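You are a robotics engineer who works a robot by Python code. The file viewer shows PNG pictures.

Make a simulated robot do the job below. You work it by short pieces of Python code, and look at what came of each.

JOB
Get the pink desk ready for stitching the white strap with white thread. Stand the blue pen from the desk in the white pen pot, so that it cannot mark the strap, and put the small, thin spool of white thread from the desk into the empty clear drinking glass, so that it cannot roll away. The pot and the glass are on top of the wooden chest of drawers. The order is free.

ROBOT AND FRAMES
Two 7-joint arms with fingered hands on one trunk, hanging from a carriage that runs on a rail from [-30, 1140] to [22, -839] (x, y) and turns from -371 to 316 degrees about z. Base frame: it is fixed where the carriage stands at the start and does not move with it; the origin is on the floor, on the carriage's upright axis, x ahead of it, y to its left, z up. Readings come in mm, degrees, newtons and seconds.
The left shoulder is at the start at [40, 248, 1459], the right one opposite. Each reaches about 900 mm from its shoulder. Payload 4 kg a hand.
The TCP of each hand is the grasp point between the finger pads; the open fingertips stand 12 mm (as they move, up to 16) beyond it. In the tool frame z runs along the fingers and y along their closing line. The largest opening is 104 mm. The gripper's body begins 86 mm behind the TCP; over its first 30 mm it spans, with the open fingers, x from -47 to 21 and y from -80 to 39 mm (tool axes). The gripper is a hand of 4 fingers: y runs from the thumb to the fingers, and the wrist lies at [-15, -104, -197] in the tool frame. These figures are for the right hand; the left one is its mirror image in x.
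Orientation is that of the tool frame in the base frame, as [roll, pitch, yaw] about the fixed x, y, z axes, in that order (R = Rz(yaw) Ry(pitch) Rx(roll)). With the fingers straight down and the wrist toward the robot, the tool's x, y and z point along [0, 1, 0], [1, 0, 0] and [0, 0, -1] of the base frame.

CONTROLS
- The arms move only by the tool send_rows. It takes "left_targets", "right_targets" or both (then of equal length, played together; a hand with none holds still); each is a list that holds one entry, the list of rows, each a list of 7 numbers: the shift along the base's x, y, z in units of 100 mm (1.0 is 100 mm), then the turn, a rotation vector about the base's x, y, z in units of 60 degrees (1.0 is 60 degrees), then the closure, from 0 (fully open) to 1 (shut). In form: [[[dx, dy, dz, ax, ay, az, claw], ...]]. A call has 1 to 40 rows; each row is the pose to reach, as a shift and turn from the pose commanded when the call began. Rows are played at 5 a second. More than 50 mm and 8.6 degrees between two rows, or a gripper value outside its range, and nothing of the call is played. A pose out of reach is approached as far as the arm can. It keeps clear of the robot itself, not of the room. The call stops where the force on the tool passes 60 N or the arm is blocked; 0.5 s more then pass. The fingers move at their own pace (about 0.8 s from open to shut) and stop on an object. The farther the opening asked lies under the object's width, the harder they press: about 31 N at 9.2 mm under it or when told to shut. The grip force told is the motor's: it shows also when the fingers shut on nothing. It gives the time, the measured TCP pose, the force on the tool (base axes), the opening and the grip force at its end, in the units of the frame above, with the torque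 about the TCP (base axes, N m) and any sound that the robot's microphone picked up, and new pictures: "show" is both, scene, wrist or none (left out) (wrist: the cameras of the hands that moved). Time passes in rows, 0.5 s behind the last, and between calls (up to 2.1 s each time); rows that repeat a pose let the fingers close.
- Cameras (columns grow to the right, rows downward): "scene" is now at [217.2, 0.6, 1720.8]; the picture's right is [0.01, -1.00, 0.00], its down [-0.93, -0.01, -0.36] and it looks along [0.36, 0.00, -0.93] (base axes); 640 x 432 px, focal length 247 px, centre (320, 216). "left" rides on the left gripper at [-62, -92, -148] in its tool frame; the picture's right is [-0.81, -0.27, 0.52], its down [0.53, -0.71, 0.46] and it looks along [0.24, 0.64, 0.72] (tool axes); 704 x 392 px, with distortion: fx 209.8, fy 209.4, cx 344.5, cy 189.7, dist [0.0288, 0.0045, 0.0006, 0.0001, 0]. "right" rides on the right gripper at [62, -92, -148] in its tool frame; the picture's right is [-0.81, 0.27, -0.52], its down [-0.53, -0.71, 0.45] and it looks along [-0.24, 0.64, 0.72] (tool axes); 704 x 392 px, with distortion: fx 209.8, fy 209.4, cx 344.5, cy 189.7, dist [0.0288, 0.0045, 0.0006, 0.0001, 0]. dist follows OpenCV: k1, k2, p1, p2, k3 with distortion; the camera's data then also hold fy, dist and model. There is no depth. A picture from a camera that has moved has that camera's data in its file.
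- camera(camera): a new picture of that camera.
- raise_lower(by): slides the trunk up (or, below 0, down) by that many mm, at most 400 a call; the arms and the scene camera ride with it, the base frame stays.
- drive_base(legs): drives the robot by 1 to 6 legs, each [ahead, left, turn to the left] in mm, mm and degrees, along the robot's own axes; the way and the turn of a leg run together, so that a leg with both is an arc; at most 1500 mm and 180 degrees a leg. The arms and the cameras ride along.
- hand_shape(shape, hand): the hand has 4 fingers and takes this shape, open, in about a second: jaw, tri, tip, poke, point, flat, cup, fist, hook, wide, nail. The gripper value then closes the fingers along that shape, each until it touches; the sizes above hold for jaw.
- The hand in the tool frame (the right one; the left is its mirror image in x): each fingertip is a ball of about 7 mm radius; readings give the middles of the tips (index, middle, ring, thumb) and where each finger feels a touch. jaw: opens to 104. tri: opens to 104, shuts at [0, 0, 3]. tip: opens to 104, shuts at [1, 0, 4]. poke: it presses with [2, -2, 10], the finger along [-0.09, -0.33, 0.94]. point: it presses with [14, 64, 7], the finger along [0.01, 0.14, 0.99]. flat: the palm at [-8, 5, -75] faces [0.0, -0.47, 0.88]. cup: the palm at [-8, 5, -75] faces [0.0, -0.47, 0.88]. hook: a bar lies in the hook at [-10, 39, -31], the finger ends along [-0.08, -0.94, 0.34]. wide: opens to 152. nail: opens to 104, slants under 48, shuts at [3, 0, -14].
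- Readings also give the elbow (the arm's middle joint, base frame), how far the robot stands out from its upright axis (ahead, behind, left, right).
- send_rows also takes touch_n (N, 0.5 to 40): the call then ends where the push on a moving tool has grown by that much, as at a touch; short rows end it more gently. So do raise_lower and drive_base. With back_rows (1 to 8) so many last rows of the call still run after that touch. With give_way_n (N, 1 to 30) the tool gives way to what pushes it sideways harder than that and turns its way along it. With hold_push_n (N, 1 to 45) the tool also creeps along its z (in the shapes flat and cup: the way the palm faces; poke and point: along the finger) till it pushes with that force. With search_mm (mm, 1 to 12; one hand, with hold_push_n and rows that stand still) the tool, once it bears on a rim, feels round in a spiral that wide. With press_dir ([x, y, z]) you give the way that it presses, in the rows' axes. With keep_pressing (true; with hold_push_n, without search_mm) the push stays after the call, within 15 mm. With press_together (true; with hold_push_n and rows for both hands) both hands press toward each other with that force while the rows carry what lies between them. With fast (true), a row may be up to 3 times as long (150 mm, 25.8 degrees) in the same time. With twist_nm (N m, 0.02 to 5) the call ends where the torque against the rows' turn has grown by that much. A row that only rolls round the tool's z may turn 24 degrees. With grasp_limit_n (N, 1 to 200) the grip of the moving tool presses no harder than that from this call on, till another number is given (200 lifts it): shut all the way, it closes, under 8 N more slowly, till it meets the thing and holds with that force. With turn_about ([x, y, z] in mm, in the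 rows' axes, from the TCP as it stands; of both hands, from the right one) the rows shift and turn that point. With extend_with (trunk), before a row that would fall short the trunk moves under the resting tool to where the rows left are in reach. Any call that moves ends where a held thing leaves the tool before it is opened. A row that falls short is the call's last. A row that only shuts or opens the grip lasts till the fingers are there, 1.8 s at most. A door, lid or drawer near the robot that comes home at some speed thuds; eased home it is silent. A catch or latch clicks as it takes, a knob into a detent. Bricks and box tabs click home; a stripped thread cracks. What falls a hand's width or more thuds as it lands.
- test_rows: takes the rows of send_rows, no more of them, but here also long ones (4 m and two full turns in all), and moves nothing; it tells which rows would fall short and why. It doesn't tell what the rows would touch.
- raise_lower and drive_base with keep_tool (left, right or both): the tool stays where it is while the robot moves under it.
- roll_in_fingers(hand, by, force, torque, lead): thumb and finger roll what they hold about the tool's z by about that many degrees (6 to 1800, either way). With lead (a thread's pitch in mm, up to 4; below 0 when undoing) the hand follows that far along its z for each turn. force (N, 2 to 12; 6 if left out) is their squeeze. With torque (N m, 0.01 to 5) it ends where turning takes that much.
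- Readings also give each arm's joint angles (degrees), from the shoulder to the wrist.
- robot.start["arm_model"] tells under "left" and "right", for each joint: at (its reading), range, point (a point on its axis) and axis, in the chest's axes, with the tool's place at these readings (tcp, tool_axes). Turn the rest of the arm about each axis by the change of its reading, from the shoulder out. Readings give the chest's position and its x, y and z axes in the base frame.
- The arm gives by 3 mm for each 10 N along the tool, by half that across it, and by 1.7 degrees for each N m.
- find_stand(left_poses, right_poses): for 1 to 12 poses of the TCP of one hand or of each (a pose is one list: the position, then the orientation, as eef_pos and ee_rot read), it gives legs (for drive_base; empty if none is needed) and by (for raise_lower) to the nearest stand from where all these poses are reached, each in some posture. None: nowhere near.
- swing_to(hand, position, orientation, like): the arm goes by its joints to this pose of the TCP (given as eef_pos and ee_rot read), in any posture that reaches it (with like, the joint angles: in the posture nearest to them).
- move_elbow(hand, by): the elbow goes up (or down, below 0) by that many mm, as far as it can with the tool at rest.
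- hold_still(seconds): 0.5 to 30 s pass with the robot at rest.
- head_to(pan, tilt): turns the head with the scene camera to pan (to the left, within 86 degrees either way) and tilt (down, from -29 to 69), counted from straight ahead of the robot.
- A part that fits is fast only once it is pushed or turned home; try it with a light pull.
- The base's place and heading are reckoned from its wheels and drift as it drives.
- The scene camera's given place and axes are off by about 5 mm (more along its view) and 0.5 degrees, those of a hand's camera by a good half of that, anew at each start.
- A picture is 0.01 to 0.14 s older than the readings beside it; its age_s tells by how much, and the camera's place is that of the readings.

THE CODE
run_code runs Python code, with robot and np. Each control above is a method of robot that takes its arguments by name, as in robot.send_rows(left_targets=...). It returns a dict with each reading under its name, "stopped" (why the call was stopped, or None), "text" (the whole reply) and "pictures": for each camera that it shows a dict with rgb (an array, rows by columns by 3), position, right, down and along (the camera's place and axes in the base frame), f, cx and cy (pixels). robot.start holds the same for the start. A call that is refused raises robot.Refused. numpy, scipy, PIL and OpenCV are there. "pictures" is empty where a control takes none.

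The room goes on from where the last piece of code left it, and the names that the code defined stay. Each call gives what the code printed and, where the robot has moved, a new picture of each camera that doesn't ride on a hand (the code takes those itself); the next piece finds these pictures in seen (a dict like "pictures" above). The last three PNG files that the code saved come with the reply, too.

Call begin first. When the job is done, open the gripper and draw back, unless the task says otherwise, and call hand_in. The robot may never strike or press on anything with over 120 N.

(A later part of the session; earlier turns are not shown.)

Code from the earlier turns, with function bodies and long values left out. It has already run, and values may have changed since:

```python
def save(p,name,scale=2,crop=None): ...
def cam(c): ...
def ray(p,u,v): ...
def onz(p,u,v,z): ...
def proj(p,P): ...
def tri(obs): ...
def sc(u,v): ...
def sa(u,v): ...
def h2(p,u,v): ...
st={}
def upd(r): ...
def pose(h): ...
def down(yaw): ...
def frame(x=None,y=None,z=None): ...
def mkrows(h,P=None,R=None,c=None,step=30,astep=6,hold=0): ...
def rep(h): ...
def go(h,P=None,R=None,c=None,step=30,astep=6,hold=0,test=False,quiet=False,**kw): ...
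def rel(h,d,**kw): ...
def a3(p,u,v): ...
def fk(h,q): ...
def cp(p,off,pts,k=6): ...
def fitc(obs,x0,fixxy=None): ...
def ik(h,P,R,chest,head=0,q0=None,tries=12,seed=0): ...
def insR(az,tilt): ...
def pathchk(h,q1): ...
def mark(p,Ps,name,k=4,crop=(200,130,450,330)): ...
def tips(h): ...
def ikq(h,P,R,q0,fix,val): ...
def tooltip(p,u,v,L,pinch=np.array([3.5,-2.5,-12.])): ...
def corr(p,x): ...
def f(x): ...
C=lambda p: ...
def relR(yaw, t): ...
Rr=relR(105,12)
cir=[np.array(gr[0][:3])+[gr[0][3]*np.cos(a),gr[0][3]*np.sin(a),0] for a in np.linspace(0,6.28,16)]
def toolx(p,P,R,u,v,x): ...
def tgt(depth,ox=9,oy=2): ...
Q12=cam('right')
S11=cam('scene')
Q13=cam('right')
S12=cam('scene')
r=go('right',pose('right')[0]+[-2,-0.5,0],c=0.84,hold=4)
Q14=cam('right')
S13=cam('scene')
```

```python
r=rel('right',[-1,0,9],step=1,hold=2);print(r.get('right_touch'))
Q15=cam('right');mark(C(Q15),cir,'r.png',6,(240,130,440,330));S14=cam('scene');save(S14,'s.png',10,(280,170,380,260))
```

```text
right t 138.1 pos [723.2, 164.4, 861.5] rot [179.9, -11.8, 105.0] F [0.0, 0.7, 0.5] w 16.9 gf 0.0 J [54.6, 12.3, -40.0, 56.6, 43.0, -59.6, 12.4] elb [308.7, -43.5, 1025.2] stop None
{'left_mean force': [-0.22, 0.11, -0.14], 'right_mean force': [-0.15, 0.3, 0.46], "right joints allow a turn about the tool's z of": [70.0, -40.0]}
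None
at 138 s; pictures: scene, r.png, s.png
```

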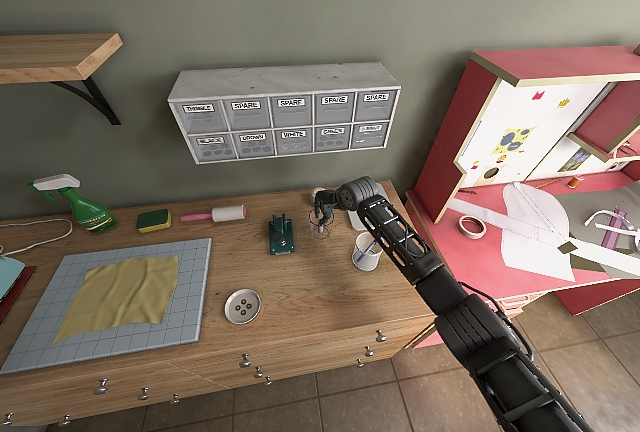

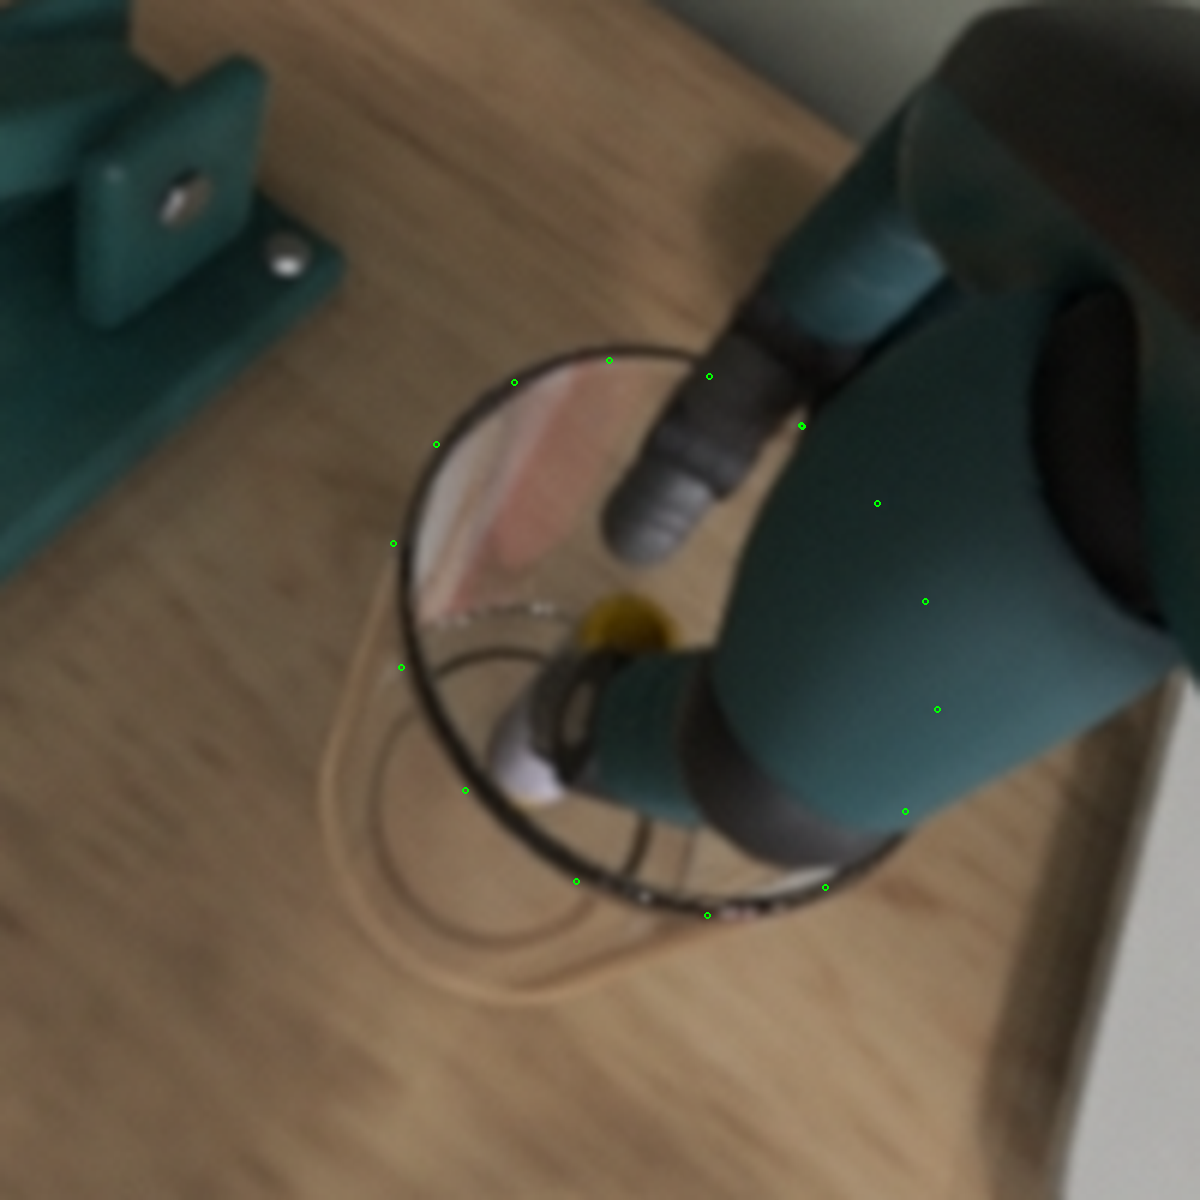

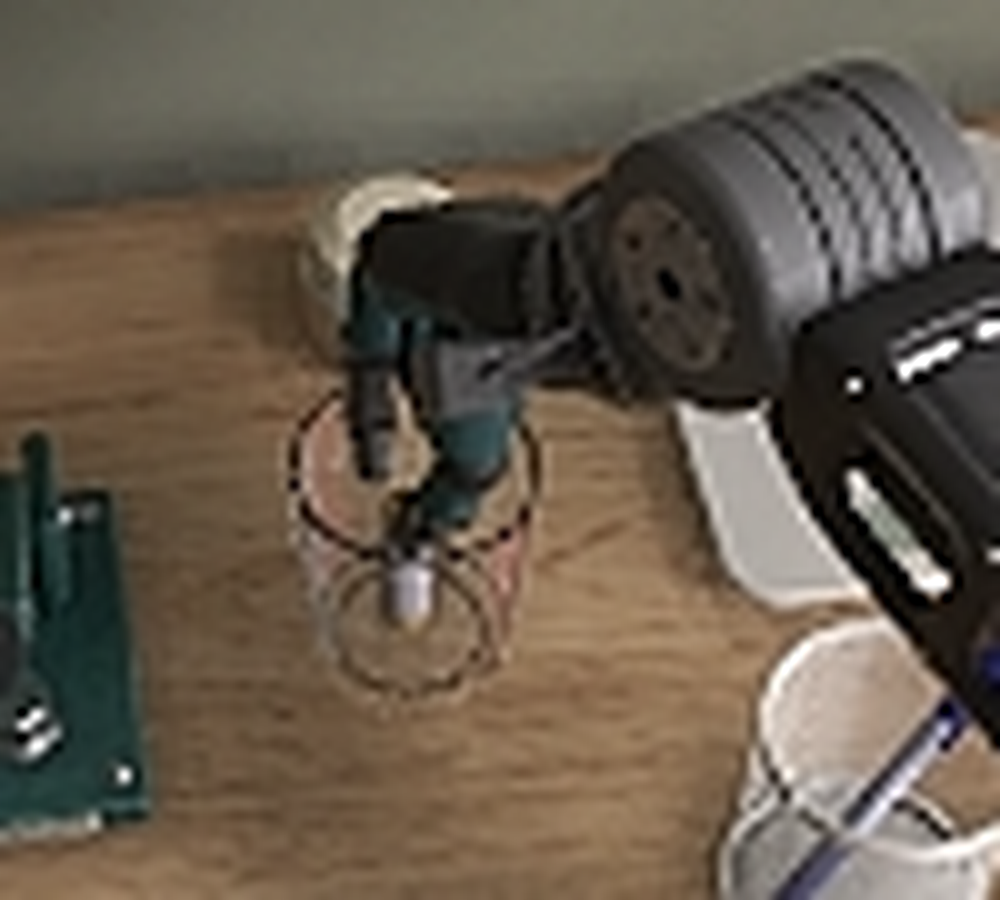

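```python
r=rel('right',[0,0,65],step=4,touch_n=2.5)
r=go('right',[660,80,990],Rr,step=15)
Q16=cam('right');save(Q16,'r.png',5,(200,90,420,300))
r=go('right',[470,-40,1030],relR(95,0),step=25)
r=go('right',c=0.0,hold=3)
r=upd(robot.hold_still(seconds=3))
r=upd(robot.head_to(pan=-10,tilt=55));S15=r['pictures']['scene'];save(S15,'s.png',8,(240,150,400,270))
```

```text
right t 141.9 pos [722.7, 165.1, 926.5] rot [179.9, -11.8, 105.0] F [-0.2, 0.4, 0.4] w 16.9 gf 0.2 J [58.3, 13.3, -38.6, 61.2, 43.4, -67.0, 14.8] elb [316.3, -48.0, 1043.0] stop None
{"right joints allow a turn about the tool's z of": [80.0, -50.0]}
right t 144.2 pos [659.3, 80.2, 989.4] rot [179.9, -11.8, 105.0] F [0.7, 0.6, 0.0] w 16.9 gf 0.0 J [52.0, 28.3, -31.6, 85.0, 49.8, -79.2, 17.5] elb [281.8, -134.1, 1030.9] stop None
{"right joints allow a turn about the tool's z of": [120.0, -80.0]}
right t 146.6 pos [472.3, -39.3, 1030.4] rot [179.8, -0.1, 95.1] F [-0.2, -0.2, -0.8] w 16.9 gf 0.0 J [28.1, 60.1, -13.3, 129.4, 55.4, -90.4, 35.7] elb [140.0, -271.1, 1058.0] stop None
{"right joints allow a turn about the tool's z of": [140.0, -210.0]}
right t 152.3 pos [472.2, -39.5, 1030.2] rot [179.9, -0.1, 95.2] F [0.2, -0.3, -0.8] w 99.2 gf 0.0 J [28.2, 60.1, -13.3, 129.3, 55.5, -90.5, 35.7] elb [140.0, -271.1, 1058.0] stop None
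{'left_mean force': [0.1, -0.07, 0.14], 'right_mean force': [-0.03, -0.02, -0.01], "right joints allow a turn about the tool's z of": [140.0, -210.0]}
at 156 s; pictures: scene, r.png, s.png
```

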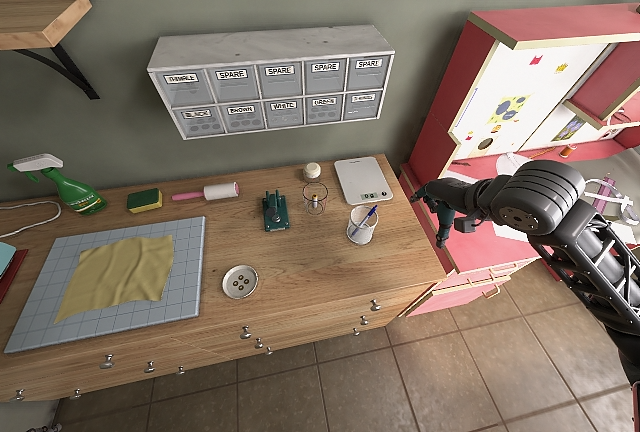

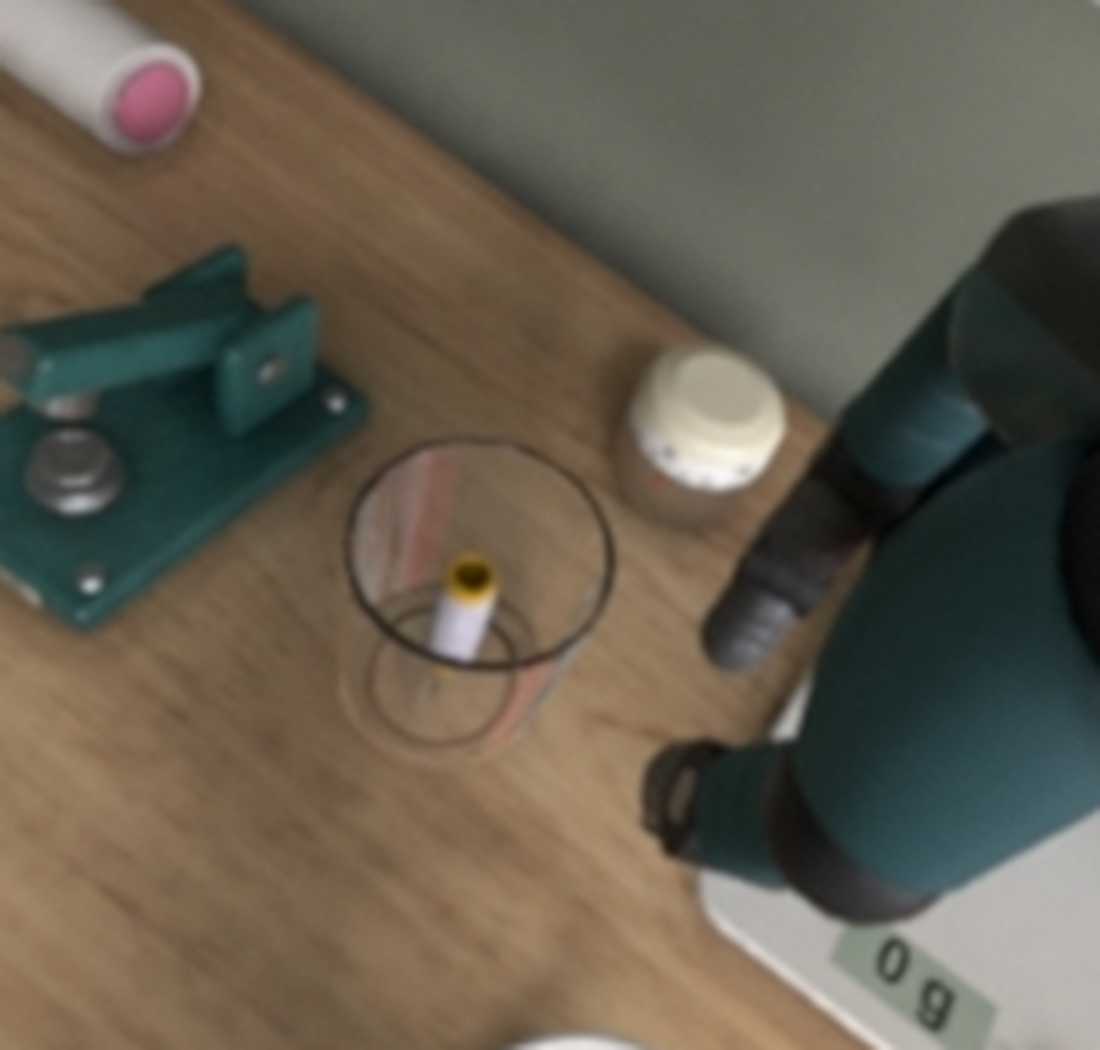

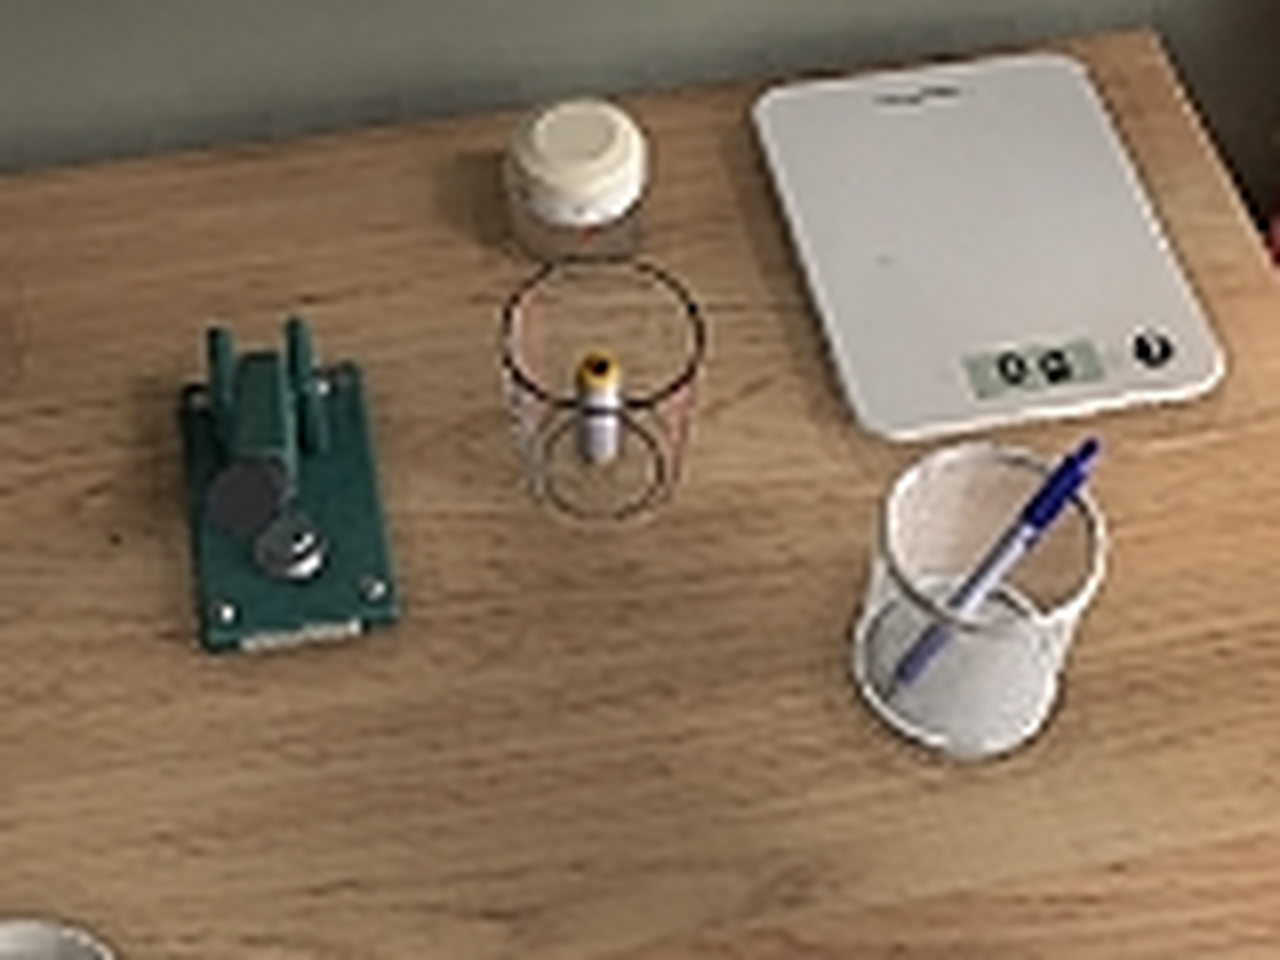

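Request:
hand_in()

```text
Handed in.
```

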